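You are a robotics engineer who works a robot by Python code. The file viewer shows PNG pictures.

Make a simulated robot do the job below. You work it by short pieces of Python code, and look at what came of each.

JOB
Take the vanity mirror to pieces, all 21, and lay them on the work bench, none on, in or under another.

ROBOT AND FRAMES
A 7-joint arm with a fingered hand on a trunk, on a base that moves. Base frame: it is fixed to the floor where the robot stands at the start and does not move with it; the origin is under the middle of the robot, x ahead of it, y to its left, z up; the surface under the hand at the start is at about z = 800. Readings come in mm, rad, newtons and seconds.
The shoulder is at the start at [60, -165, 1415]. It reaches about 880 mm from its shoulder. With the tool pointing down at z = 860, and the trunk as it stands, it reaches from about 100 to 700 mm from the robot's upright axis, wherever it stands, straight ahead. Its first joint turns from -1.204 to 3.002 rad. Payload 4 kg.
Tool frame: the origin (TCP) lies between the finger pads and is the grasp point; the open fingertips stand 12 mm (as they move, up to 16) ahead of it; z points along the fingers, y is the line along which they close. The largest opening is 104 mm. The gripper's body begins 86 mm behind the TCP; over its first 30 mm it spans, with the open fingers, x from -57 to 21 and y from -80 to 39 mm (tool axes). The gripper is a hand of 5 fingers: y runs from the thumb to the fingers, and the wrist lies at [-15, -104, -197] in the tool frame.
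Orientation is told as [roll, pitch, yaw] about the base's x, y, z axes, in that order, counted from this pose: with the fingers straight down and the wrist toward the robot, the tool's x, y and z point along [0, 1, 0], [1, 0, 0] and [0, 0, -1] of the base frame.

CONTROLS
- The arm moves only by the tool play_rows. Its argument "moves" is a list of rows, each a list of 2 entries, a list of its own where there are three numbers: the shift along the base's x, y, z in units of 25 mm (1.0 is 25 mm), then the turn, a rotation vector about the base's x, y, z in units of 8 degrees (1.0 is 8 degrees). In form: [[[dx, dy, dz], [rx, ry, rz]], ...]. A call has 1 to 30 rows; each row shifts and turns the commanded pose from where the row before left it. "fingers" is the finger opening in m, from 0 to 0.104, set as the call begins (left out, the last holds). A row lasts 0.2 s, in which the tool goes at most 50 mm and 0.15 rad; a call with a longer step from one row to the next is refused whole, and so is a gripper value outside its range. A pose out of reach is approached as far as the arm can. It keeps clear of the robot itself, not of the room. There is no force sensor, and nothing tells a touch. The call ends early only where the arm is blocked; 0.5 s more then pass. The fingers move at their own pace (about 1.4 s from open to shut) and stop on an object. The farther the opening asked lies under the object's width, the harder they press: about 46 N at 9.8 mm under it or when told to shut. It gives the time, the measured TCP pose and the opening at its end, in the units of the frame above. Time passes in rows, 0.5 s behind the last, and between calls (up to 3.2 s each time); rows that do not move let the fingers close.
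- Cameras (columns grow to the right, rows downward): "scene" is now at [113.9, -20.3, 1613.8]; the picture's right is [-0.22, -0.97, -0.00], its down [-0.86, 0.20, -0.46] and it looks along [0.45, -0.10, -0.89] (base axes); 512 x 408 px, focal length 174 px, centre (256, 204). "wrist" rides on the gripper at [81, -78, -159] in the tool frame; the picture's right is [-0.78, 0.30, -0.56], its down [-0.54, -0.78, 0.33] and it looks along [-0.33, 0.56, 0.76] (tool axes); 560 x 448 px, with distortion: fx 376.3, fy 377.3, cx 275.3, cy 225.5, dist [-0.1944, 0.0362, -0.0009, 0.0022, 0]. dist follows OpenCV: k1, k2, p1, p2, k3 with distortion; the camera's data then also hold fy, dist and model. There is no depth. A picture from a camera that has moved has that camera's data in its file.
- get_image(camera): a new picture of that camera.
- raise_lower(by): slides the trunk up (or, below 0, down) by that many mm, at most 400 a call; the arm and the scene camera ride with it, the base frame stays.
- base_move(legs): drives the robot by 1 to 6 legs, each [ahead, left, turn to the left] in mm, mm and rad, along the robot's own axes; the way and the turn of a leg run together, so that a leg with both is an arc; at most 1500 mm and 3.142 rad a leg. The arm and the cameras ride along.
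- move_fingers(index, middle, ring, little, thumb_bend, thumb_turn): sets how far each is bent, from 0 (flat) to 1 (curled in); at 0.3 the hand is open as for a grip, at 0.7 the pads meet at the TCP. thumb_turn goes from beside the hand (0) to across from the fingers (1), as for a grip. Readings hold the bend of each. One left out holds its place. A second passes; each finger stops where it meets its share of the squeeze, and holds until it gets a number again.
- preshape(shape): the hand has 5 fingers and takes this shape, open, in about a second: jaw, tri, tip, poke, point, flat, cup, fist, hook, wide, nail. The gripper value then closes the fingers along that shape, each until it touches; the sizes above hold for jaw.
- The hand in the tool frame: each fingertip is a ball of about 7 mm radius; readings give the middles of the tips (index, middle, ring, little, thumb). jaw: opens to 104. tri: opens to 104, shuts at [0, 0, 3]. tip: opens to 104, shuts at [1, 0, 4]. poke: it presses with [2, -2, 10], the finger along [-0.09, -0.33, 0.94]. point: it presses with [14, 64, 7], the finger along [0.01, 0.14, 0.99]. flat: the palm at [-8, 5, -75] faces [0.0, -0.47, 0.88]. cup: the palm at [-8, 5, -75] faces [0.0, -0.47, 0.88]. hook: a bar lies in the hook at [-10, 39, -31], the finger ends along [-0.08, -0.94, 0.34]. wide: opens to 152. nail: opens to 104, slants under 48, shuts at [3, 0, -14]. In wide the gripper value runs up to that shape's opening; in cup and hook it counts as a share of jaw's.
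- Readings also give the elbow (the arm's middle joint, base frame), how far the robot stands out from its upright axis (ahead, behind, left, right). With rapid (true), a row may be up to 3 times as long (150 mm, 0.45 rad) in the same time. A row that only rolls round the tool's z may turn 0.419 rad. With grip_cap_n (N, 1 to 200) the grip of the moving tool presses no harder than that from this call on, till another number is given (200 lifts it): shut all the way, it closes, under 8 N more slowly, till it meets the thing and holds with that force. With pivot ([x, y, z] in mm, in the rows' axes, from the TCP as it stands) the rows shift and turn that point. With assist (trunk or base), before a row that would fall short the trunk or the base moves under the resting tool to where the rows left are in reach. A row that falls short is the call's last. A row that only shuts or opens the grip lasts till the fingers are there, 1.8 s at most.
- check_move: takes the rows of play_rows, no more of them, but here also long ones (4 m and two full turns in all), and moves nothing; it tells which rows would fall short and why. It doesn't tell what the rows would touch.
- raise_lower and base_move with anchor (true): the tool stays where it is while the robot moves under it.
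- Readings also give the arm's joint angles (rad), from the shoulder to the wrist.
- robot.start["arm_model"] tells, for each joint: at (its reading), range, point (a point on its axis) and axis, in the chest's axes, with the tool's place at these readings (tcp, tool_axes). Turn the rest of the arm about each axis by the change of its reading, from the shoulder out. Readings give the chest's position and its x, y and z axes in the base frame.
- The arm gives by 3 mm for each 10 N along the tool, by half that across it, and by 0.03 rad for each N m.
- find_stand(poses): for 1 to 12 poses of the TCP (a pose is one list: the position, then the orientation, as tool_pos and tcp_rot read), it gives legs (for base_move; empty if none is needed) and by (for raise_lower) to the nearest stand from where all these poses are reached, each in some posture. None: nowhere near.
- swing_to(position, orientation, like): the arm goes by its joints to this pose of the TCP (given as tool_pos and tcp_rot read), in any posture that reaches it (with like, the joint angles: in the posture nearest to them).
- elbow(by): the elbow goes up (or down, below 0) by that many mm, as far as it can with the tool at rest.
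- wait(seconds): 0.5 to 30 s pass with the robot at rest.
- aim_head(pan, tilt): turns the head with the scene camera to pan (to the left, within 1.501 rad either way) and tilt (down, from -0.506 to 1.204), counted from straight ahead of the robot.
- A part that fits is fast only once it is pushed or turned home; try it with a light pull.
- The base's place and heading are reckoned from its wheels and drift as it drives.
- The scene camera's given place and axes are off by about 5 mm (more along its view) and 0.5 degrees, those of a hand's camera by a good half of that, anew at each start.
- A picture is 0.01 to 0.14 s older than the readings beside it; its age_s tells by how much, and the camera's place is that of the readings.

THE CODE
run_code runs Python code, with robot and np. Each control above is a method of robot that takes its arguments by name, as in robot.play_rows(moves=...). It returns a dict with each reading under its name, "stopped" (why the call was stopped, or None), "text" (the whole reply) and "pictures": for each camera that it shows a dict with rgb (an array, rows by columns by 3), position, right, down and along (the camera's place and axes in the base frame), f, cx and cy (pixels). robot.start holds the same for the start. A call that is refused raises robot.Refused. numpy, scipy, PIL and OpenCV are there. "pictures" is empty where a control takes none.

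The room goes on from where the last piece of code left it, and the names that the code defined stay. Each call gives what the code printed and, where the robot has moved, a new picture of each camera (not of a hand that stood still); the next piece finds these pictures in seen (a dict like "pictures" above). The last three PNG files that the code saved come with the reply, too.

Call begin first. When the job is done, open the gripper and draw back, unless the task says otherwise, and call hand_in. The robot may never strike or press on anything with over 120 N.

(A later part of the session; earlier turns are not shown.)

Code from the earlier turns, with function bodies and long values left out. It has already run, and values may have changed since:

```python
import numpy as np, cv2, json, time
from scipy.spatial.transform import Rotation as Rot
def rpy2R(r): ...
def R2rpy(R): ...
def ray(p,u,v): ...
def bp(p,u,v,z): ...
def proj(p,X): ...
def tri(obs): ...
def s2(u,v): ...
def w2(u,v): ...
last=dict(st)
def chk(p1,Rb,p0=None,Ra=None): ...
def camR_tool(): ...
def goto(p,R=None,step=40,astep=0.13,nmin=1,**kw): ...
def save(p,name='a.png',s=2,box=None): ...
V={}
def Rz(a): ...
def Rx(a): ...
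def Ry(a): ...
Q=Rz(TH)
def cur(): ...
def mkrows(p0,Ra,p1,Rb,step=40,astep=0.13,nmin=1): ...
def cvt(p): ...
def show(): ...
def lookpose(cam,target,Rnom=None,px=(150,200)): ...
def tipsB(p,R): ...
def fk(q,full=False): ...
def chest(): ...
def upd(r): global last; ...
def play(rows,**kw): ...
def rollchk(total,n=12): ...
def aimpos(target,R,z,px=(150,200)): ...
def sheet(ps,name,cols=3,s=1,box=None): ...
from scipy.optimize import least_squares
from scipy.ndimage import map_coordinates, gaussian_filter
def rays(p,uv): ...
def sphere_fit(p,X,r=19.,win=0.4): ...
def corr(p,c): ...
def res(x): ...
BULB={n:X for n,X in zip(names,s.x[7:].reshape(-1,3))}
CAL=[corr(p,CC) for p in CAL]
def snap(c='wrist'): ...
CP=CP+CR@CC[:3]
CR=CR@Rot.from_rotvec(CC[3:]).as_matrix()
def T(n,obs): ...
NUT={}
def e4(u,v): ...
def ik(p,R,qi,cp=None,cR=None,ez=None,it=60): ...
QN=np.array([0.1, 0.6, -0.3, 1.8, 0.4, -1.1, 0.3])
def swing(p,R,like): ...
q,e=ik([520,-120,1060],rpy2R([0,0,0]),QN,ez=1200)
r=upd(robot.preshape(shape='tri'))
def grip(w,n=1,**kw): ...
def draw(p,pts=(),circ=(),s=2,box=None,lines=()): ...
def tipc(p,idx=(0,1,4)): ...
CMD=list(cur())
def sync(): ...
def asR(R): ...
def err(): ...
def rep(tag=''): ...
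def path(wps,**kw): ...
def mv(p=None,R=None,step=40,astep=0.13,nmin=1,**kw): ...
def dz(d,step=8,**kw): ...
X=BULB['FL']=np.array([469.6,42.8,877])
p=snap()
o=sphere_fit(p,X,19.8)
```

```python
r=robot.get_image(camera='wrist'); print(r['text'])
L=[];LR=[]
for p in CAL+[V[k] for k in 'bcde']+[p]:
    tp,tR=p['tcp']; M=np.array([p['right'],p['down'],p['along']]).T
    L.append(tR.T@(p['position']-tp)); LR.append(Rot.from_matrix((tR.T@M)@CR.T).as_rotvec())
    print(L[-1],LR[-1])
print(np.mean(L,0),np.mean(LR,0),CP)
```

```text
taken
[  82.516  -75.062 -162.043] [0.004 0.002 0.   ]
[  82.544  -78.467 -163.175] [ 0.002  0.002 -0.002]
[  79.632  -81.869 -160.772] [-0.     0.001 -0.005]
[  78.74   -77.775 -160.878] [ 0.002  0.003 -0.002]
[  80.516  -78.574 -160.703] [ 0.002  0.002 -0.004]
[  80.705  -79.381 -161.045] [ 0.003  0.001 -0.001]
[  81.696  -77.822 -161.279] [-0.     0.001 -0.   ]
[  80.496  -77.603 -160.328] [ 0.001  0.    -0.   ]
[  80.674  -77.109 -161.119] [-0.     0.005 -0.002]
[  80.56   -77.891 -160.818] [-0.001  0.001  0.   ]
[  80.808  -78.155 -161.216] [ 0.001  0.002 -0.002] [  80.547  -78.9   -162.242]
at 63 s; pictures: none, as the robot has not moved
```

```python
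CP=np.array([80.4,-77.8,-160.9]); CR=Rot.from_rotvec([0.001,0.0015,-0.0015]).as_matrix()@CR
def wait(s=0.6): return upd(robot.wait(seconds=s))
def handcam(p):
    q=dict(p); q['position']=CP.copy(); q['right'],q['down'],q['along']=CR.T; return q
def bulb_in_hand(p,guess=(0,0,3)):
    h=handcam(p); o=sphere_fit(h,guess,19.8)
    if o is None: return None
    d=ray(h,*o[0]); return (CP+d*19.8/np.sin(o[1])).round(1),o[2],o[0].round(1)
mv([468.8,43,920],[0,0,-0.6]); 
mv([468.8,43,879],step=10); wait(); rep()
p=snap(); print(bulb_in_hand(p)); P=[p]
grip(0,n=2,grip_cap_n=15); wait(); rep('closed'); print(last['fingertips'])
p=snap(); print(bulb_in_hand(p)); P.append(p)
dz(2.5); wait(); rep('pull')
p=snap(); print(bulb_in_hand(p)); P.append(p)
dz(-2.5); wait(); rep('back')
sheet(P,'a.png',3,3,(170,200,350,380))
```

```text
p [468.7  43.7 880.2] rpy [ 0.005  0.    -0.599] err [-0.1  0.7  1.2] [ 0.004 -0.003  0.001] op 62.6 q [ 0.04  0.3  -0.76  2.01 -0.39 -1.69  1.32] ez 1018.4
(array([ 0.4, -0.1,  1.1]), np.int64(44), array([263.6, 292.9]))
closed p [469.1  43.6 880. ] rpy [ 0.005  0.    -0.598] err [0.3 0.6 1. ] [ 0.004 -0.003  0.002] op 31.7 q [ 0.04  0.3  -0.76  2.01 -0.39 -1.69  1.32] ez 1018.4
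[[9.7, 20.7, 3.7], [-9.0, 24.0, 4.0], [-25.0, -6.0, -63.6], [-36.5, -5.9, -69.3], [-0.1, -24.9, 3.7]]
(array([-2.6,  3.5,  8.3]), np.int64(26), array([262.9, 292.2]))
pull p [468.3  44.1 880.2] rpy [ 0.004  0.    -0.598] err [-0.5  1.1 -1.3] [ 0.003 -0.002  0.002] op 30.2 q [ 0.04  0.3  -0.76  2.01 -0.39 -1.69  1.32] ez 1018.4
(array([0.1, 0.4, 2.6]), np.int64(36), array([262.9, 292.8]))
back p [468.6  44.  879.9] rpy [ 0.005  0.    -0.599] err [-0.2  1.   0.9] [ 0.004 -0.003  0.001] op 30.2 q [ 0.04  0.3  -0.76  2.01 -0.39 -1.69  1.32] ez 1018.4
at 72 s; pictures: scene, wrist, a.png
```

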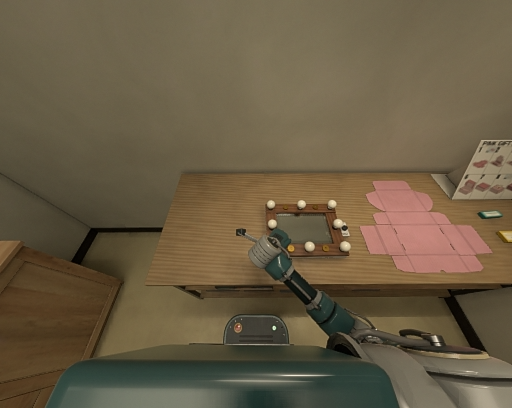

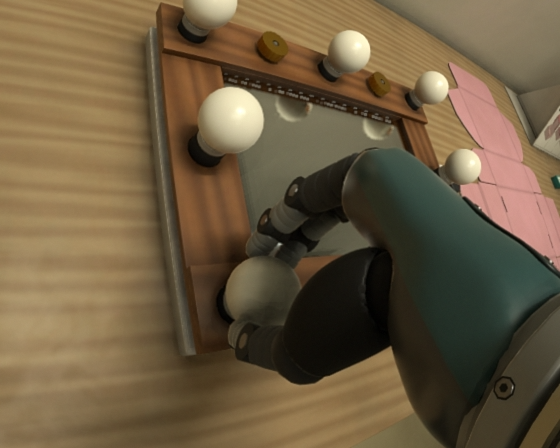

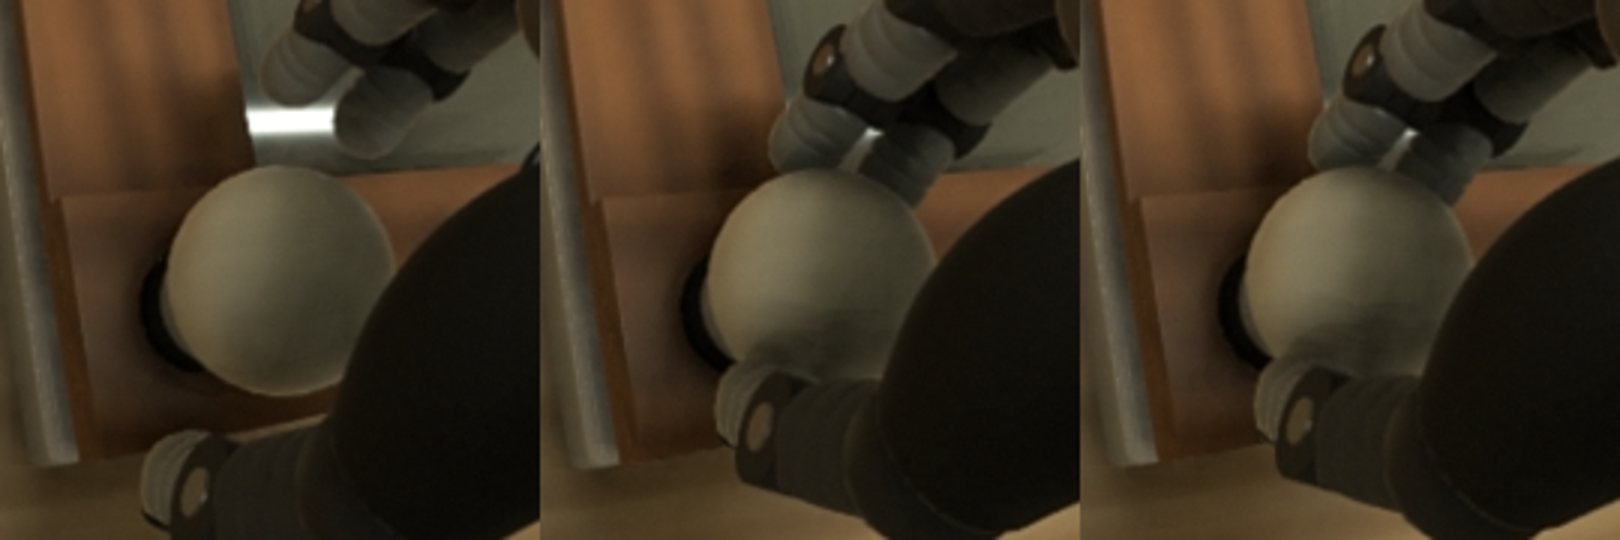

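```python
P=[]
for y in [-0.2,0.2,0.6,1.0]:
    mv(None,[0,0,y],astep=0.1); wait(); rep(); print(last['fingertips'][0],last['fingertips'][1],last['fingertips'][4])
    P.append(snap())
dz(2.5); wait(); rep('pull')
dz(-2.5); wait(); rep('back')
sheet(P,'a.png',4,2.5,(170,200,350,380))
```

```text
p [469.4  45.1 878.3] rpy [ 0.003 -0.002 -0.201] err [ 0.6  2.1 -0.7] [ 0.003 -0.003 -0.001] op 30.0 q [ 0.06  0.48 -0.8   2.08 -0.2  -1.45  1.1 ] ez 1037.3
[8.5, 19.7, 5.1] [-8.5, 23.9, 4.7] [1.4, -25.9, 3.0]
 p [466.9  48.6 879.7] rpy [ 0.01  -0.002  0.194] err [-1.9  5.6  0.7] [ 0.01  -0.    -0.006] op 28.8 q [ 0.13  0.65 -0.86  2.1   0.05 -1.19  0.86] ez 1068.9
[9.9, 17.3, 4.1] [-7.6, 23.4, 3.5] [1.4, -24.4, 2.6]
 p [464.1  49.9 880. ] rpy [ 0.014 -0.003  0.598] err [-4.7  6.9  1. ] [ 0.013  0.005 -0.002] op 27.9 q [ 0.25  0.8  -0.95  2.07  0.37 -0.93  0.51] ez 1108.7
[9.8, 14.9, 2.2] [-7.6, 23.4, 3.5] [3.8, -21.7, 3.8]
 p [462.   48.3 878.3] rpy [ 0.014 -0.002  0.999] err [-6.8  5.3 -0.7] [ 0.009  0.011 -0.001] op 27.7 q [ 0.45  0.88 -1.11  1.98  0.8  -0.76  0.  ] ez 1144.3
[9.0, 13.9, 1.9] [-9.1, 22.3, 3.5] [9.2, -18.6, 2.1]
pull p [461.4  48.  880.3] rpy [0.014 0.    1.001] err [-7.4  5.  -1.2] [0.008 0.012 0.001] op 26.8 q [ 0.46  0.89 -1.12  1.99  0.81 -0.76  0.  ] ez 1144.4
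back p [461.6  48.2 879.8] rpy [ 0.015 -0.001  1.001] err [-7.2  5.2  0.8] [0.009 0.012 0.001] op 27.6 q [ 0.46  0.88 -1.12  1.98  0.81 -0.76 -0.  ] ez 1142.0
at 83 s; pictures: scene, wrist, a.png
```

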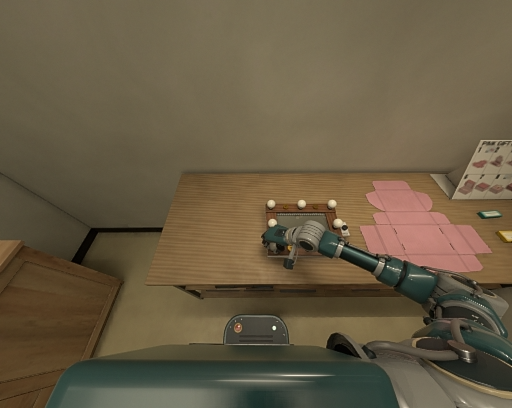

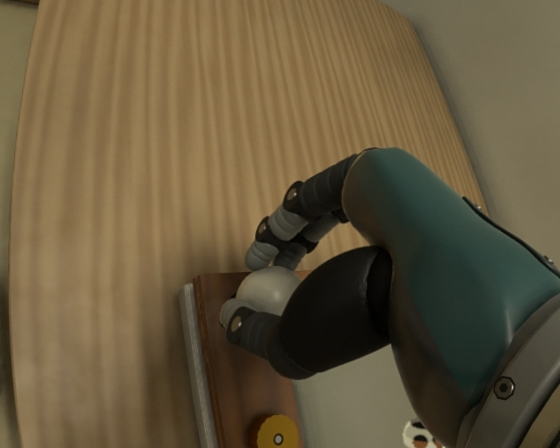

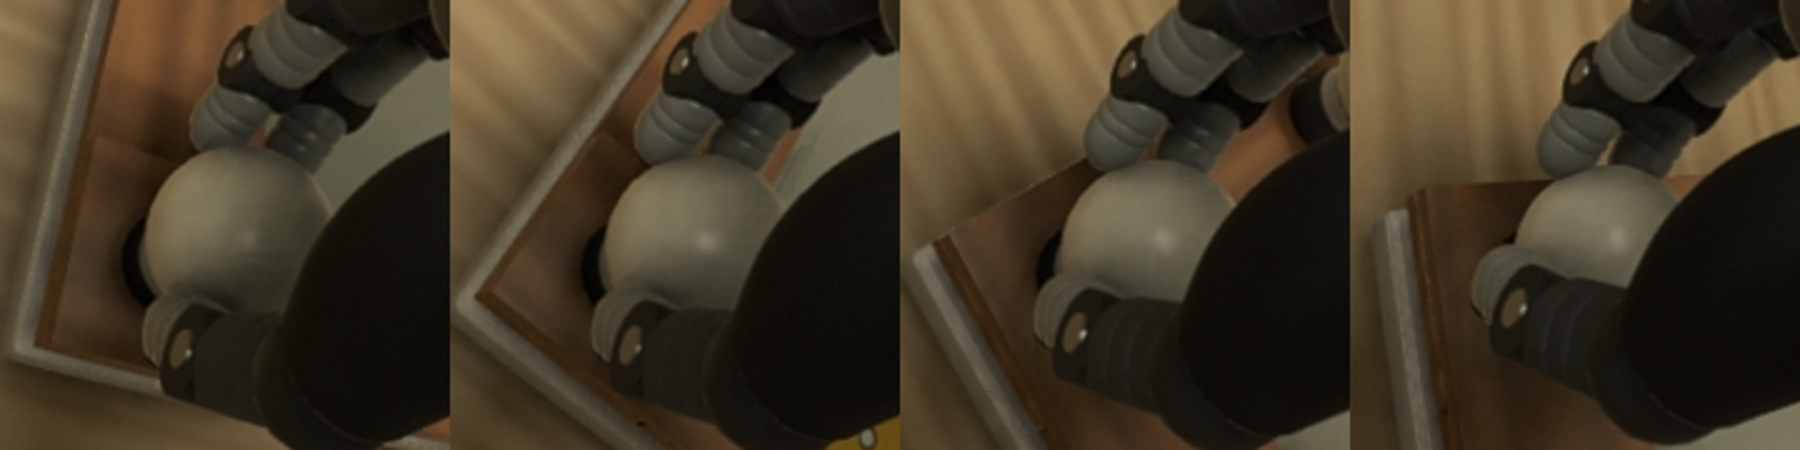

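```python
grip(66,n=2); wait(); rep('open')
p=snap(); print(bulb_in_hand(p))
mv([468.8,43,960],step=20)
mv([440,20,960],[0,-0.3,0]); 
grip(20)
p,R=lookpose([290,130,935],[470,43,855],rpy2R([0,-0.5,-0.5]),px=(170,230)); print(p,R2rpy(R),tipsB(p,R)); print(chk(p,R)['text'][:200])
rep()
```

```text
open p [471.1  43.7 879.2] rpy [0.006 0.    0.998] err [2.3 0.7 0.2] [ 0.003  0.005 -0.002] op 64.5 q [ 0.46  0.89 -1.11  1.98  0.8  -0.76 -0.  ] ez 1142.7
(array([ 1.9, -2.5,  1.8]), np.int64(51), array([259.1, 295.8]))
[420.677   2.702 863.414] [ 0.073 -0.733 -0.388] [[437.   6. 871.]
 [431. -11. 871.]
 [371.  -9. 898.]
 [364. -17. 902.]
 [412.   7. 850.]]
every row is in reach
fingertips at the last pose, as now bent (base frame): [[415.0, -143.0, 871.0], [404.0, -157.0, 870.0], [348.0, -134.0, 898.0], [337.0, -140.0, 902.0], [391.0, -133.0, 850.0]]
 p [438.6  22.3 961.3] rpy [ 0.002 -0.305 -0.005] err [-1.4  2.3  1.3] [ 0.002 -0.005 -0.004] op 18.7 q [-0.09  0.73 -0.84  2.4  -0.45 -1.29  1.13] ez 1080.6
at 90 s; pictures: scene, wrist
```

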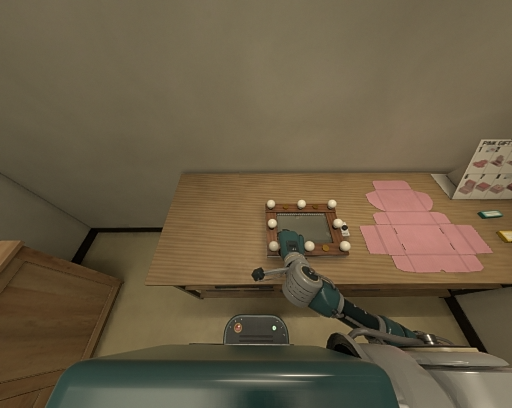

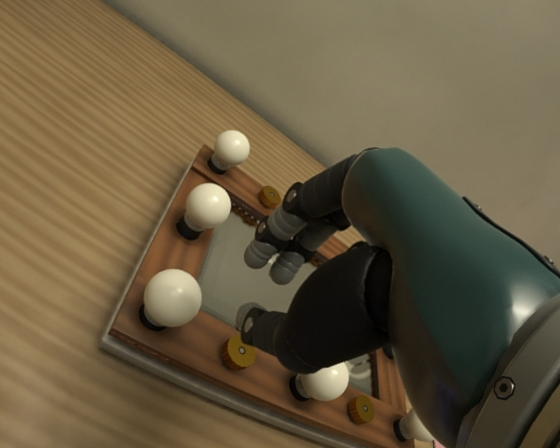

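```python
mv([405,5,930],R); rep()
mv([408,5,868],R,step=20); wait(); rep()
V['f']=snap(); save(V['f'],'a.png',4,(20,100,320,340))
print(sphere_fit(V['f'],BULB['FL'],19.8),proj(V['f'],BULB['FL']))
print(sphere_fit(V['f'],BULB['ML'],19.8),proj(V['f'],BULB['ML']))
```

```text
p [404.2   6.1 929.8] rpy [ 0.082 -0.734 -0.396] err [-0.8  1.1 -0.2] [ 0.005 -0.003 -0.002] op 19.6 q [-0.35  0.54 -0.95  2.1  -1.39 -1.36  1.7 ] ez 1057.9
 p [407.6   4.5 867.9] rpy [ 0.078 -0.735 -0.396] err [-0.4 -0.5 -0.1] [ 0.002 -0.003 -0.005] op 19.6 q [-0.32  0.49 -0.95  1.88 -1.43 -1.32  1.86] ez 1049.4
(array([183.05 , 197.683]), np.float64(0.08962017245163993), np.int64(53)) [[188.06  198.383]]
(array([154.709, 140.566]), np.float64(0.06327008673643587), np.int64(65)) [[156.417 143.012]]
at 94 s; pictures: scene, wrist, a.png
```

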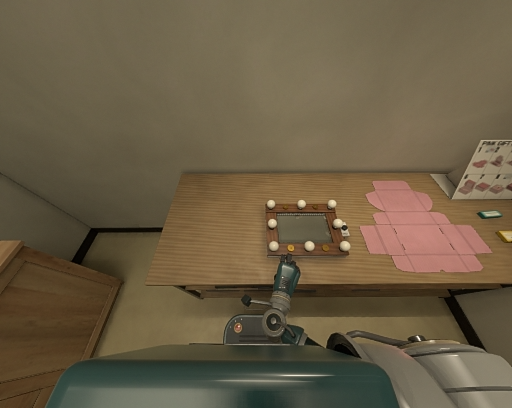

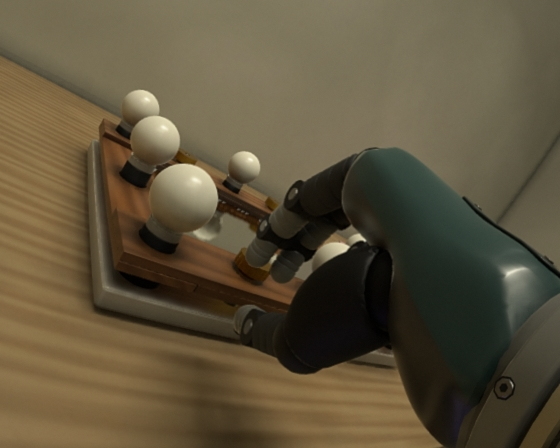

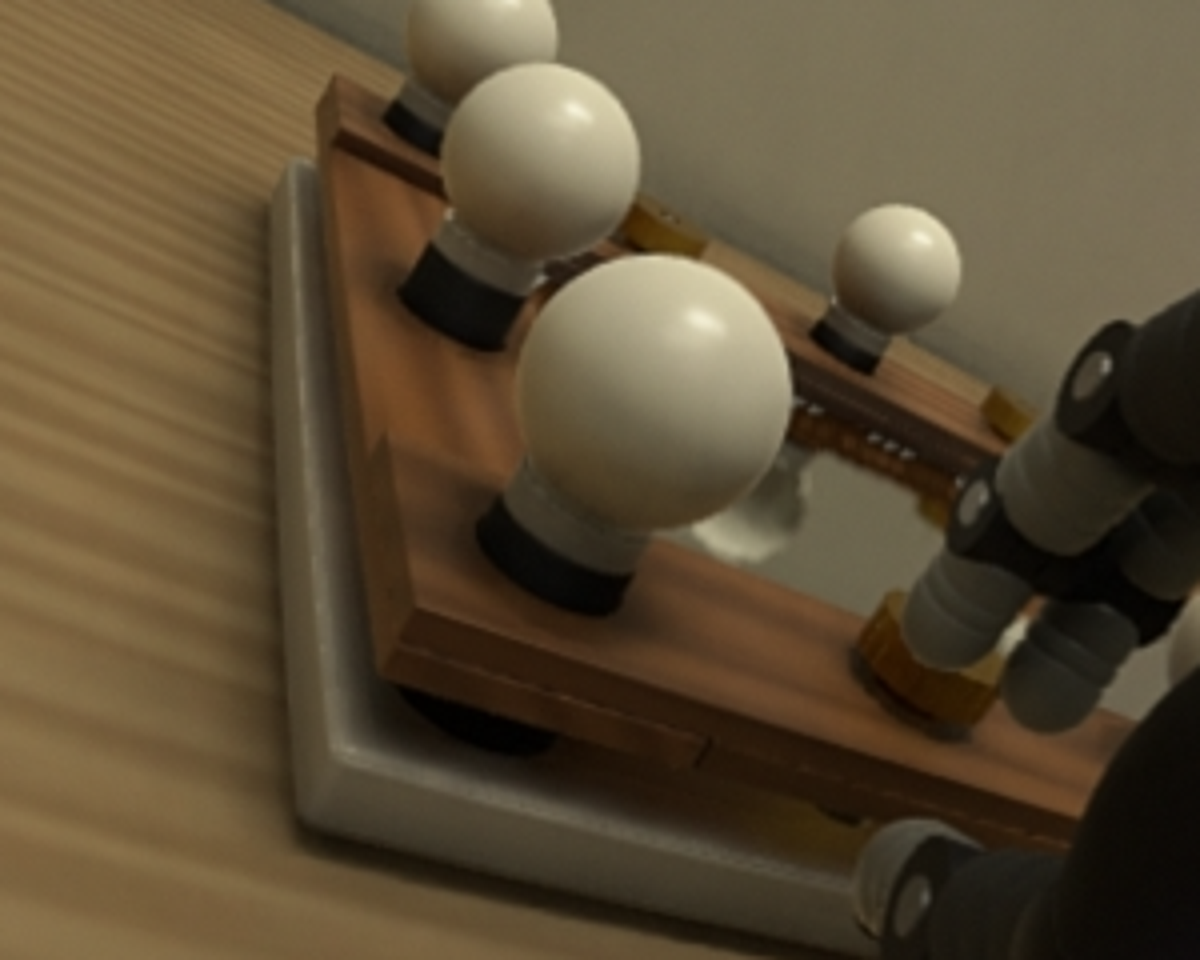

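```python
mv([405,5,940],step=25)
mv([468,43,940],[0,0,0],fingers=0.062); wait(); rep()
p=snap(); o=sphere_fit(p,BULB['FL'],19.8); print(bp(p,*o[0],877),o)
mv([468,43,879],step=15); wait(); rep()
p=snap(); print(bulb_in_hand(p)); P=[p]
grip(0,n=2,grip_cap_n=15); wait(); rep('closed'); print(last['fingertips'])
P.append(snap())
dz(4); wait(); rep('pull')
P.append(snap())
sheet(P,'a.png',3,3,(170,200,350,380))
```

```text
p [468.9  42.4 941. ] rpy [ 0.    -0.005 -0.005] err [ 0.9 -0.6  1. ] [-0.    -0.005 -0.005] op 61.9 q [ 0.09  0.52 -0.71  2.25 -0.04 -1.5   0.86] ez 1045.0
[468.768  43.24  877.   ] (array([212.835, 309.315]), np.float64(0.07952331995344464), np.int64(72))
 p [468.4  43.1 878.8] rpy [ 0.001 -0.003 -0.005] err [ 0.4  0.1 -0.2] [ 0.001 -0.003 -0.005] op 61.9 q [ 0.03  0.52 -0.75  2.1  -0.1  -1.32  0.91] ez 1041.8
(array([0.6, 1.2, 3.8]), np.int64(45), array([261.4, 291.4]))
closed p [469.1  43.  878.8] rpy [ 0.    -0.005 -0.005] err [ 1.1  0.  -0.2] [-0.    -0.005 -0.005] op 32.5 q [ 0.03  0.52 -0.75  2.1  -0.1  -1.32  0.91] ez 1041.8
[[8.8, 22.3, 4.2], [-7.3, 23.2, 4.2], [-25.3, -5.0, -64.9], [-37.4, -6.1, -70.1], [0.2, -24.9, 3.4]]
pull p [468.6  43.  879.3] rpy [-0.003  0.001 -0.002] err [ 0.6  0.  -3.7] [-0.003  0.001 -0.002] op 31.6 q [ 0.03  0.52 -0.75  2.1  -0.1  -1.33  0.91] ez 1043.6
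at 105 s; pictures: scene, wrist, a.png
```

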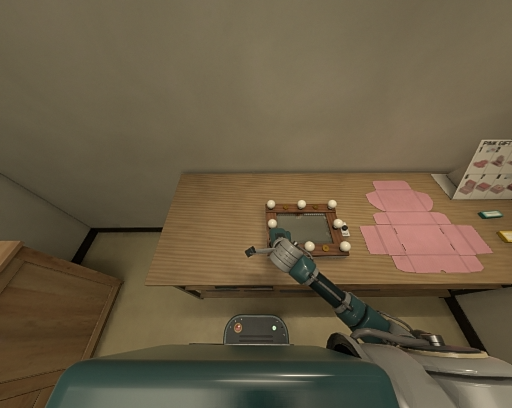

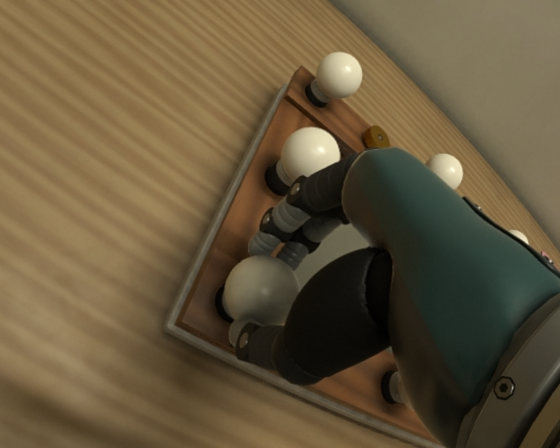

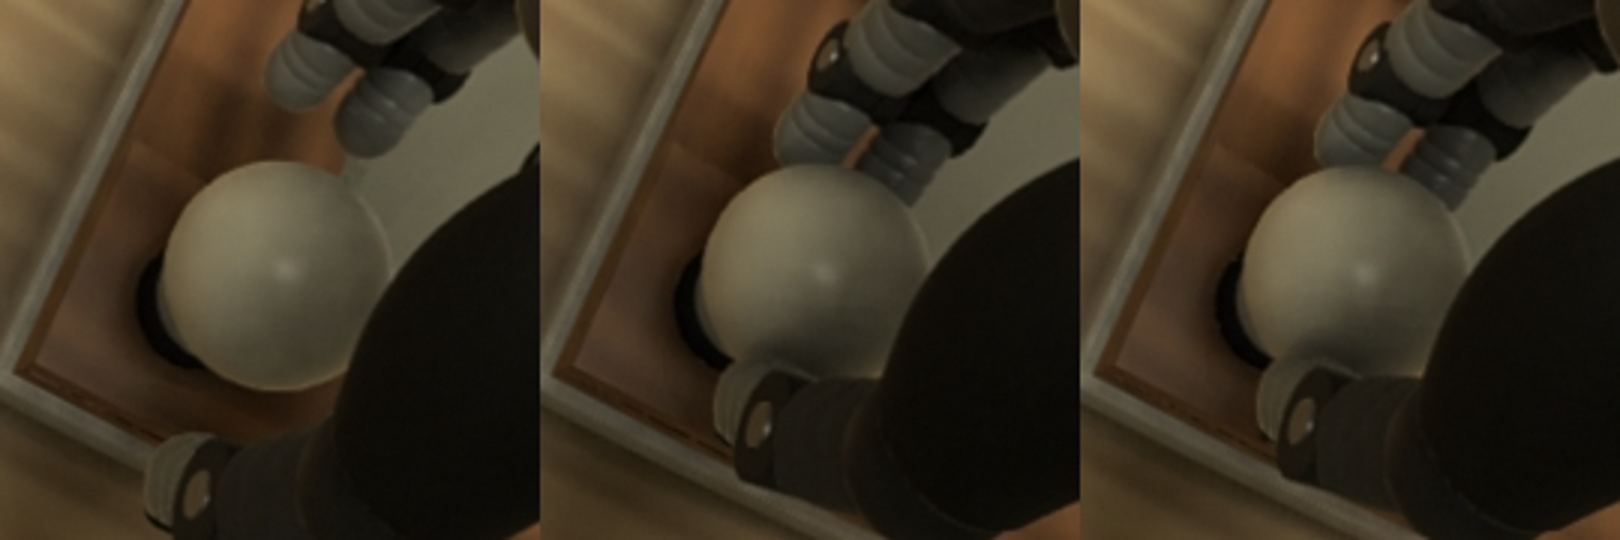

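```python
dz(-4); wait(); rep('back')
def tips3(): return np.array(last['fingertips'])[[0,1,4]].round(1).tolist()
P=[snap()]
for y in [0.1,0.2,0.35,0.5,0.7]:
    mv(None,[0,0,y],astep=0.05); wait(); rep(); print('   ',tips3(),last['bend'])
    P.append(snap())
sheet(P,'a.png',3,3.5,(200,220,330,370))
```

```text
back p [468.2  43.7 880.1] rpy [ 0.001 -0.004 -0.001] err [0.2 0.7 1.1] [ 0.001 -0.004 -0.001] op 31.5 q [ 0.03  0.52 -0.75  2.1  -0.1  -1.32  0.91] ez 1044.5
 p [468.1  42.  878.8] rpy [ 0.001 -0.002  0.097] err [ 0.1 -1.  -0.2] [ 0.001 -0.002 -0.003] op 31.3 q [ 0.04  0.57 -0.76  2.1  -0.04 -1.26  0.84] ez 1052.0
    [[7.3, 21.9, 3.3], [-8.8, 24.4, 4.2], [1.0, -24.7, 3.1]] [0.58, 0.57, 1.0, 1.0, 0.57, 1.0]
 p [468.3  44.5 878.7] rpy [0.003 0.    0.193] err [ 0.3  1.5 -0.3] [ 0.003  0.001 -0.007] op 31.4 q [ 0.06  0.61 -0.77  2.1   0.04 -1.2   0.77] ez 1060.9
    [[7.3, 21.9, 3.3], [-9.1, 24.3, 3.1], [-1.4, -25.1, 3.2]] [0.59, 0.57, 1.0, 1.0, 0.57, 1.0]
 p [468.1  44.7 878.7] rpy [ 0.003 -0.003  0.342] err [ 0.1  1.7 -0.3] [ 0.004 -0.002 -0.008] op 31.5 q [ 0.1   0.67 -0.8   2.1   0.15 -1.11  0.66] ez 1069.8
    [[8.4, 21.3, 3.5], [-9.0, 23.4, 3.2], [-0.3, -24.4, 3.3]] [0.59, 0.57, 1.0, 1.0, 0.57, 1.0]
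 p [467.8  44.3 878.9] rpy [ 0.006 -0.001  0.493] err [-0.2  1.3 -0.1] [ 0.006  0.002 -0.007] op 31.3 q [ 0.16  0.74 -0.84  2.08  0.28 -1.01  0.55] ez 1091.4
    [[8.4, 21.3, 3.5], [-9.0, 23.4, 3.2], [-0.6, -24.8, 2.2]] [0.59, 0.58, 1.0, 1.0, 0.57, 1.0]
 p [468.2  43.5 880.1] rpy [ 0.005 -0.002  0.69 ] err [0.2 0.5 1.1] [ 0.005  0.002 -0.01 ] op 29.9 q [ 0.24  0.8  -0.91  2.05  0.47 -0.9   0.34] ez 1109.8
    [[8.5, 20.9, 3.9], [-8.1, 22.7, 4.7], [-0.1, -25.8, 2.6]] [0.59, 0.58, 1.0, 1.0, 0.57, 1.0]
at 114 s; pictures: scene, wrist, a.png
```

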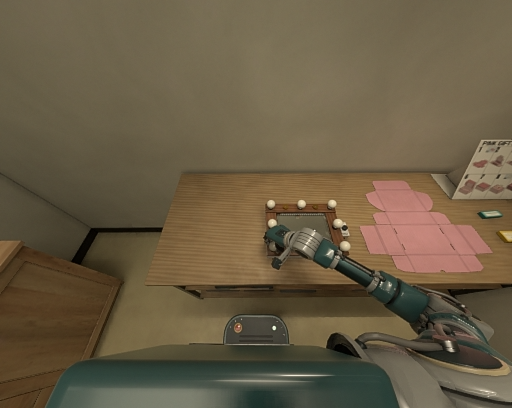

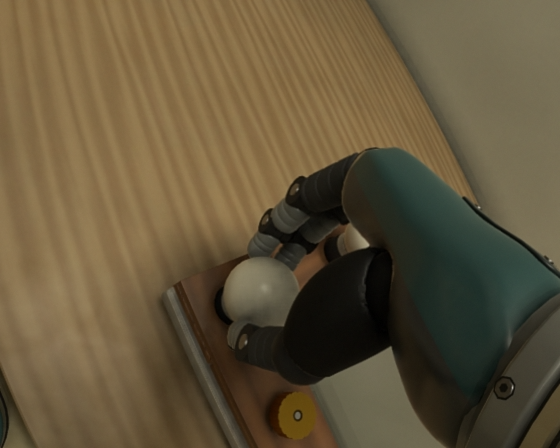

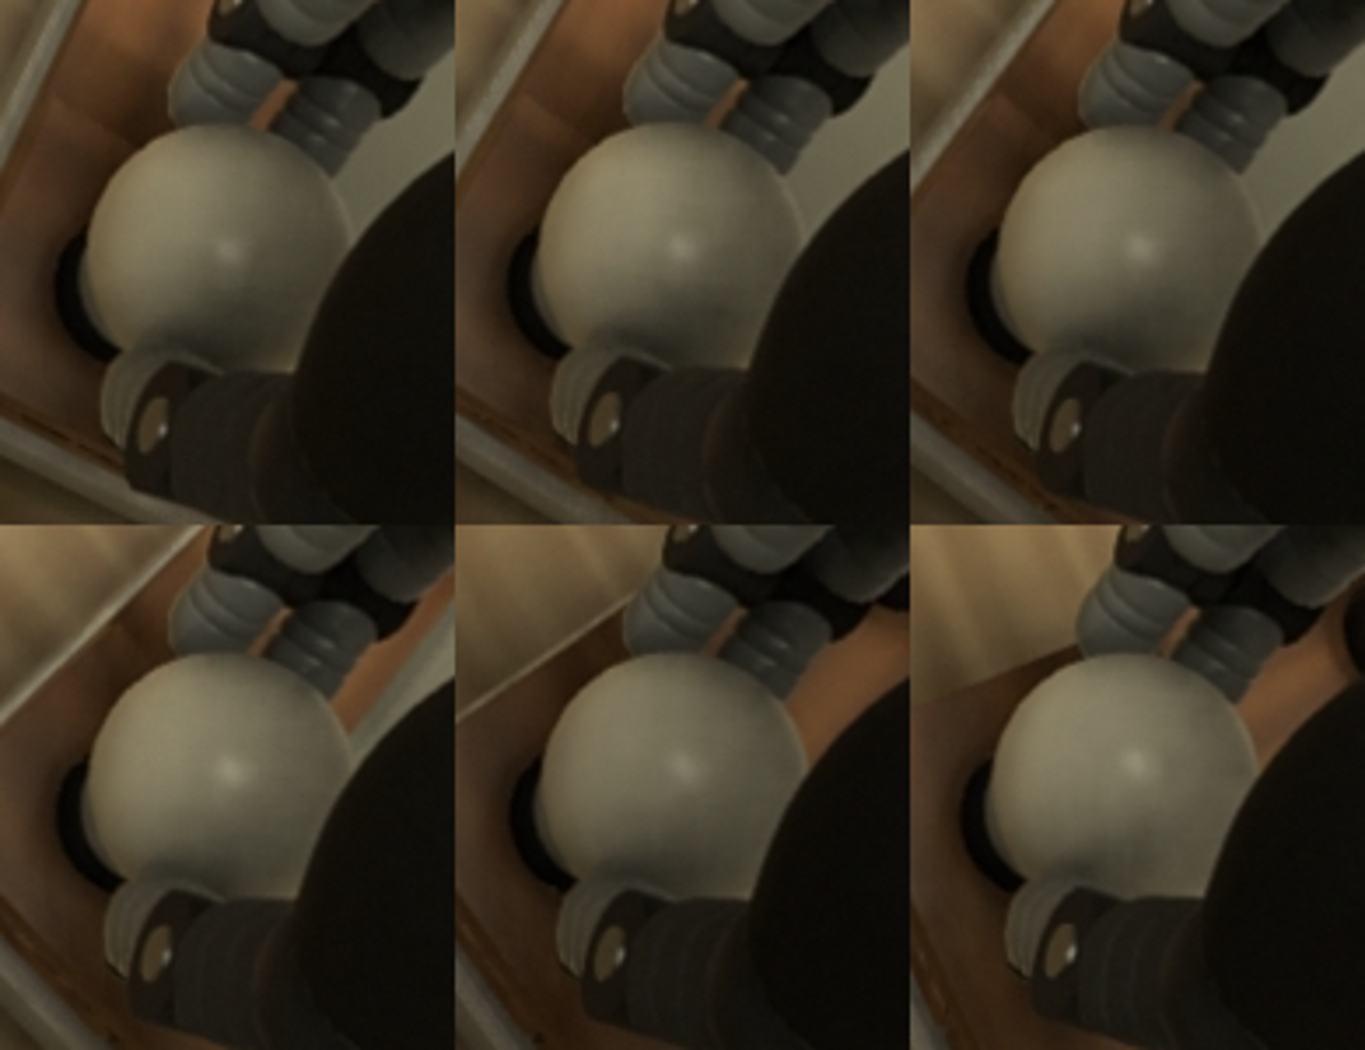

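```python
HM=np.ones((448,560),np.uint8)*255
cv2.fillPoly(HM,[np.array([[195,250],[250,200],[300,150],[370,135],[560,230],[560,448],[190,448]])],0)
def dpose(pa,pb,z=801,mask=None):
    ga=cv2.GaussianBlur(cv2.cvtColor(pa['rgb'],cv2.COLOR_RGB2GRAY),(0,0),1.0).astype(np.float32)
    gb=cv2.GaussianBlur(cv2.cvtColor(pb['rgb'],cv2.COLOR_RGB2GRAY),(0,0),1.0).astype(np.float32)
    ga=ga/cv2.GaussianBlur(ga,(0,0),8); gb=gb/cv2.GaussianBlur(gb,(0,0),8)
    vv,uu=np.mgrid[12:436:3,12:548:3]; m=(HM if mask is None else mask)[vv,uu]>0
    uv=np.stack([uu[m],vv[m]],1); d=rays(pa,uv); ok=d[:,2]<-0.3
    uv=uv[ok]; d=d[ok]; X=pa['position']+d*((z-pa['position'][2])/d[:,2])[:,None]
    ok=(X[:,0]>340)&(X[:,0]<930)&(X[:,1]<530); uv=uv[ok]; X=X[ok]
    a=ga[uv[:,1],uv[:,0]]; c=pa['tcp'][0]
    def f(x):
        Rm=Rot.from_rotvec(x[3:]/200).as_matrix()
        Y=(X-c-x[:3])@Rm+c
        w=proj(pa,Y); return map_coordinates(gb,[w[:,1],w[:,0]],order=1,mode='nearest')-a
    s=least_squares(f,np.zeros(6),loss='cauchy',f_scale=0.02,diff_step=None,x_scale=1.0)
    return s.x[:3].round(2),(s.x[3:]/200*1000).round(1)
A=snap()
mv(None,[0,0,0.85],astep=0.05); mv(None,[0,0,0.7],astep=0.05); wait(); rep('cw'); B=snap()
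mv(None,[0,0,0.55],astep=0.05); mv(None,[0,0,0.7],astep=0.05); wait(); rep('ccw'); A2=snap()
grip(62,n=2); wait(); rep('open'); C=snap()
mv(None,[0,0,0.85],astep=0.05); mv(None,[0,0,0.7],astep=0.05); wait(); rep('cw free'); C2=snap()
mv(None,[0,0,0.55],astep=0.05); mv(None,[0,0,0.7],astep=0.05); wait(); rep('ccw free'); C3=snap()
for n,p in dict(ccw=A,cw=B,ccw2=A2,cwfree=C2,ccwfree=C3).items(): print(n,dpose(C,p))
print(bulb_in_hand(C),bulb_in_hand(C3))
```

```text
cw p [467.2  45.1 879. ] rpy [ 0.003 -0.009  0.698] err [-0.8  2.1  0. ] [ 0.008 -0.005 -0.002] op 31.1 q [ 0.24  0.81 -0.91  2.05  0.47 -0.89  0.34] ez 1106.7
ccw p [468.9  41.7 879.5] rpy [ 0.001 -0.001  0.693] err [ 0.9 -1.3  0.5] [ 0.001 -0.    -0.007] op 31.9 q [ 0.24  0.8  -0.91  2.05  0.47 -0.91  0.34] ez 1105.7
open p [468.   43.8 879.4] rpy [ 0.003 -0.004  0.698] err [-0.   0.8  0.4] [ 0.005 -0.001 -0.002] op 63.5 q [ 0.24  0.8  -0.91  2.05  0.47 -0.9   0.33] ez 1105.7
cw free p [468.   41.8 878.8] rpy [ 0.    -0.001  0.696] err [-0.  -1.2 -0.2] [ 0.001 -0.001 -0.004] op 63.5 q [ 0.24  0.8  -0.9   2.05  0.47 -0.9   0.34] ez 1109.4
ccw free p [468.5  42.9 880.4] rpy [-0.    -0.001  0.697] err [ 0.5 -0.1  1.4] [ 0.001 -0.001 -0.003] op 63.5 q [ 0.26  0.81 -0.92  2.05  0.47 -0.9   0.34] ez 1105.1
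ccw (array([-0.04, -0.44,  0.51]), array([ 2.2,  3.3, -5.9]))
cw (array([-0.63, -0.18, -0.19]), array([ 6.1, -2.9,  0.8]))
ccw2 (array([ 0.16, -0.4 ,  0.19]), array([-1.3,  1.3, -1.2]))
cwfree (array([-0.05, -0.58,  0.09]), array([-1.4,  0.2, -2. ]))
ccwfree (array([ 0.11, -0.51,  0.49]), array([-1.3,  1.7,  1.2]))
(array([ 0.6, -1.4,  1.6]), np.int64(53), array([262. , 295.1])) (array([ 1.3, -1.1,  2. ]), np.int64(53), array([260.7, 294. ]))
at 127 s; pictures: scene, wrist
```

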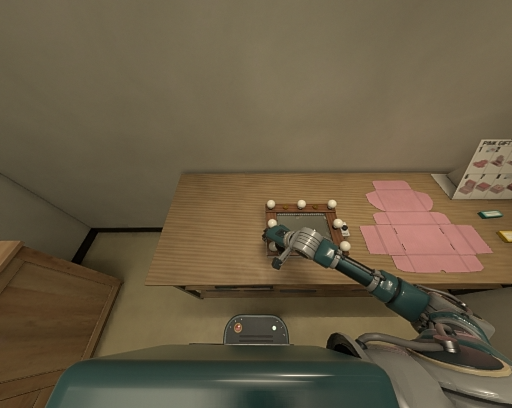

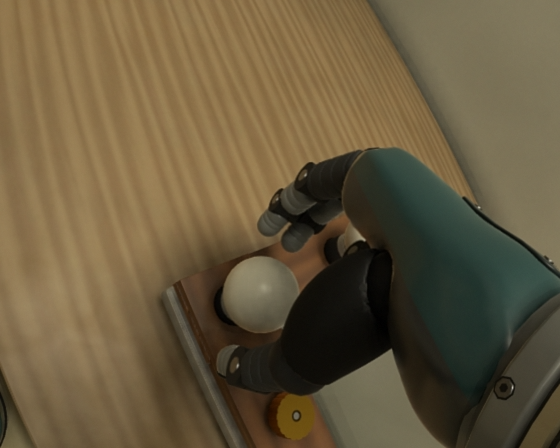

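```python
mv([468.3,43,879],[0,0,0.0],astep=0.13); mv(None,[0,0,0.6],astep=0.06); wait(); REF=snap(); rep('ref')
for F in [7,28]:
    mv(None,[0,0,0.0]); wait()
    grip(0,n=2,grip_cap_n=F); wait(1.0); print(tips3())
    mv(None,[0,0,0.6],astep=0.06); wait(); rep(F); p=snap(); print(F,dpose(REF,p),tips3())
    grip(62,n=2)
```

```text
ref p [468.7  43.5 880.6] rpy [ 0.002 -0.002  0.592] err [0.4 0.5 1.6] [ 0.003 -0.001 -0.008] op 63.5 q [ 0.2   0.78 -0.88  2.07  0.37 -0.96  0.45] ez 1097.1
[[9.4, 23.0, 4.3], [-9.1, 24.3, 4.3], [-0.4, -26.1, 3.2]]
7 p [466.5  44.6 879.6] rpy [ 0.01  -0.004  0.594] err [-1.8  1.6  0.6] [ 0.011  0.002 -0.006] op 33.6 q [ 0.2   0.78 -0.87  2.07  0.38 -0.95  0.44] ez 1098.5
7 (array([-1.74,  1.91, -0.1 ]), array([7.9, 2.9, 1.3])) [[9.4, 20.5, 3.6], [-9.1, 24.3, 4.3], [-0.6, -24.2, 3.2]]
[[9.6, 21.4, 4.9], [-8.8, 24.8, 4.1], [0.4, -23.4, 3.0]]
28 p [465.7  45.6 880.1] rpy [ 0.004 -0.005  0.591] err [-2.6  2.6  1.1] [ 0.006 -0.002 -0.009] op 26.8 q [ 0.2   0.77 -0.87  2.07  0.37 -0.96  0.45] ez 1098.8
28 (array([-2.07,  2.04,  0.34]), array([ 4.1, -1.7, -3. ])) [[9.7, 19.2, 2.8], [-8.8, 23.9, 4.6], [1.8, -23.4, 2.6]]
at 152 s; pictures: scene, wrist
```

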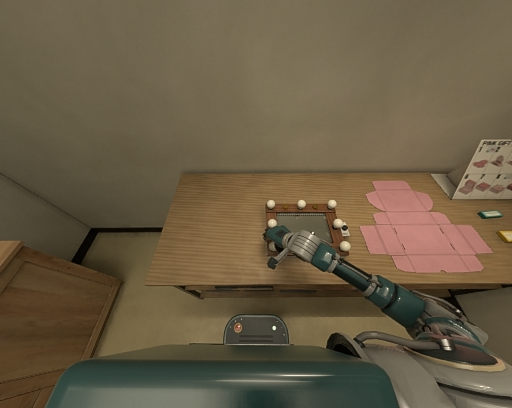

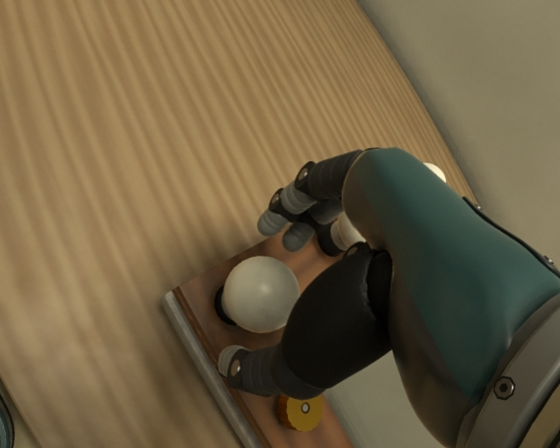

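```python
def pose_on(C,yaw,off=(0,0),z=None):
    R=rpy2R([0,0,yaw]); p=np.array(C,float)-R@np.array([off[0],off[1],0.]); 
    if z is not None: p[2]=z
    return p,R
def turn(C,y0,y1,off=(0,0),z0=None,z1=None,da=0.12,**kw):
    n=max(1,int(np.ceil(abs(y1-y0)/da))); w=[]
    for k in range(1,n+1):
        t=k/n; p,R=pose_on(C,y0+(y1-y0)*t,off,z0+(z1-z0)*t); w.append((p,R,dict(astep=0.41)))
    return path(w,**kw)
def errtool():
    e,w=err(); return (CMD[1].T@e).round(1),round(w[2]*1000,1)
C0=np.array([468.4,43.2,877]); off=(2,0.5)
mv(*pose_on(C0,-0.5,off,880)); wait(); p=snap(); print(bulb_in_hand(p))
grip(0,n=2,grip_cap_n=15); wait(); print(errtool(),tips3())
for a,b in [(-0.5,0),(0,0.5),(0.5,1.0),(1.0,1.4)]:
    turn(C0,a,b,off,880,880); print(b,errtool(),tips3(),last['opening'])
dz(2.5); wait(); print('pull',errtool()); dz(-2.5)
grip(62,n=2); wait(); rep(); p=snap(); print(bulb_in_hand(p))
```

```text
(array([3.3, 3.1, 2.7]), np.int64(52), array([259.5, 285.5]))
(array([ 1.4, -0.9, -0.8]), np.float64(-1.0)) [[8.8, 24.3, 4.4], [-8.8, 26.3, 4.3], [1.2, -23.0, 3.3]]
0 (array([ 1.7, -1. , -0.4]), np.float64(-6.0)) [[9.2, 23.5, 3.8], [-9.6, 25.0, 3.1], [4.4, -21.9, 2.5]] 31.7
0.5 (array([ 7.7, -1.3,  0.6]), np.float64(-4.0)) [[8.0, 20.2, 3.0], [-8.3, 26.2, 3.6], [3.1, -19.5, 2.9]] 32.1
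1.0 (array([10. , -2.3, -0.3]), np.float64(-2.9)) [[9.3, 16.8, 2.9], [-8.0, 25.1, 5.3], [6.1, -15.8, 2.0]] 30.0
1.4 (array([ 8.9,  0.2, -0.8]), np.float64(2.0)) [[7.7, 13.0, 1.7], [-8.3, 23.7, 3.3], [6.8, -11.3, 0.8]] 25.2
pull (array([7.2, 0.9, 1.3]), np.float64(10.0))
 p [469.4  42.3 880.4] rpy [ 0.004 -0.006  1.399] err [-0.9 -0.1  0.4] [ 0.007  0.003 -0.001] op 63.0 q [ 0.58  0.87 -1.15  1.86  1.27 -0.82 -0.66] ez 1149.5
(array([-4.6,  1.3,  3.1]), np.int64(49), array([269.8, 295.7]))
at 167 s; pictures: scene, wrist
```

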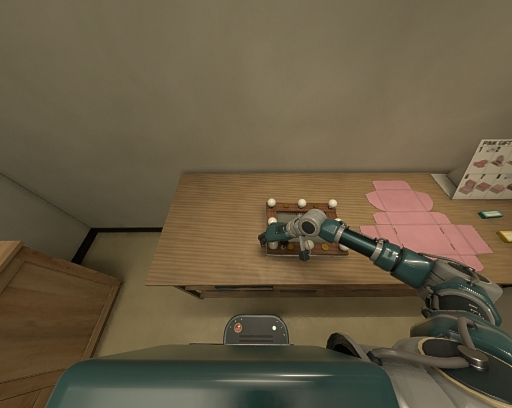

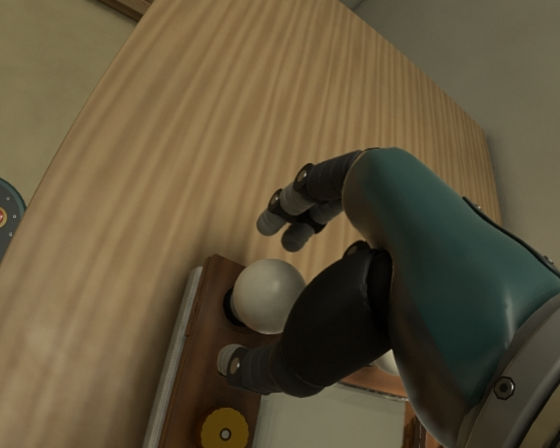

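```python
mv(CMD[0]+[0,0,70],step=20)
mv([440,20,960],[0,-0.3,0]); grip(20)
Rf=rpy2R([0.073,-0.733,-0.388])
mv([405,5,930],Rf); mv([408,5,868],step=20); wait(); rep()
V['g']=snap(); save(V['g'],'a.png',4,(20,100,320,340))
for n in ['FL','ML','BL','BM']:
    print(n,sphere_fit(V['g'],BULB[n],19.8),sphere_fit(V['f'],BULB[n],19.8))
sheet([V['f'],V['g']],'b.png',2,7,(100,155,230,300))
```

```text
p [407.    2.7 868.6] rpy [ 0.079 -0.736 -0.389] err [-1.  -2.3  0.6] [ 0.003 -0.004  0.003] op 19.2 q [-0.41  0.44 -0.82  1.88 -1.5  -1.2   1.86] ez 1051.9
FL (array([174.776, 190.189]), np.float64(0.0872416274305026), np.int64(55)) (array([183.05 , 197.683]), np.float64(0.08962017245163993), np.int64(53))
ML (array([152.733, 138.155]), np.float64(0.06127731365376145), np.int64(54)) (array([154.709, 140.566]), np.float64(0.06327008673643587), np.int64(65))
BL (array([141.238, 109.47 ]), np.float64(0.04653803570184163), np.int64(50)) (array([139.96 , 108.897]), np.float64(0.047477318224719955), np.int64(55))
BM (array([244.12 , 167.529]), np.float64(0.04122189059856436), np.int64(69)) (array([243.638, 166.855]), np.float64(0.04181796046312105), np.int64(68))
at 178 s; pictures: scene, wrist, a.png, b.png
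```

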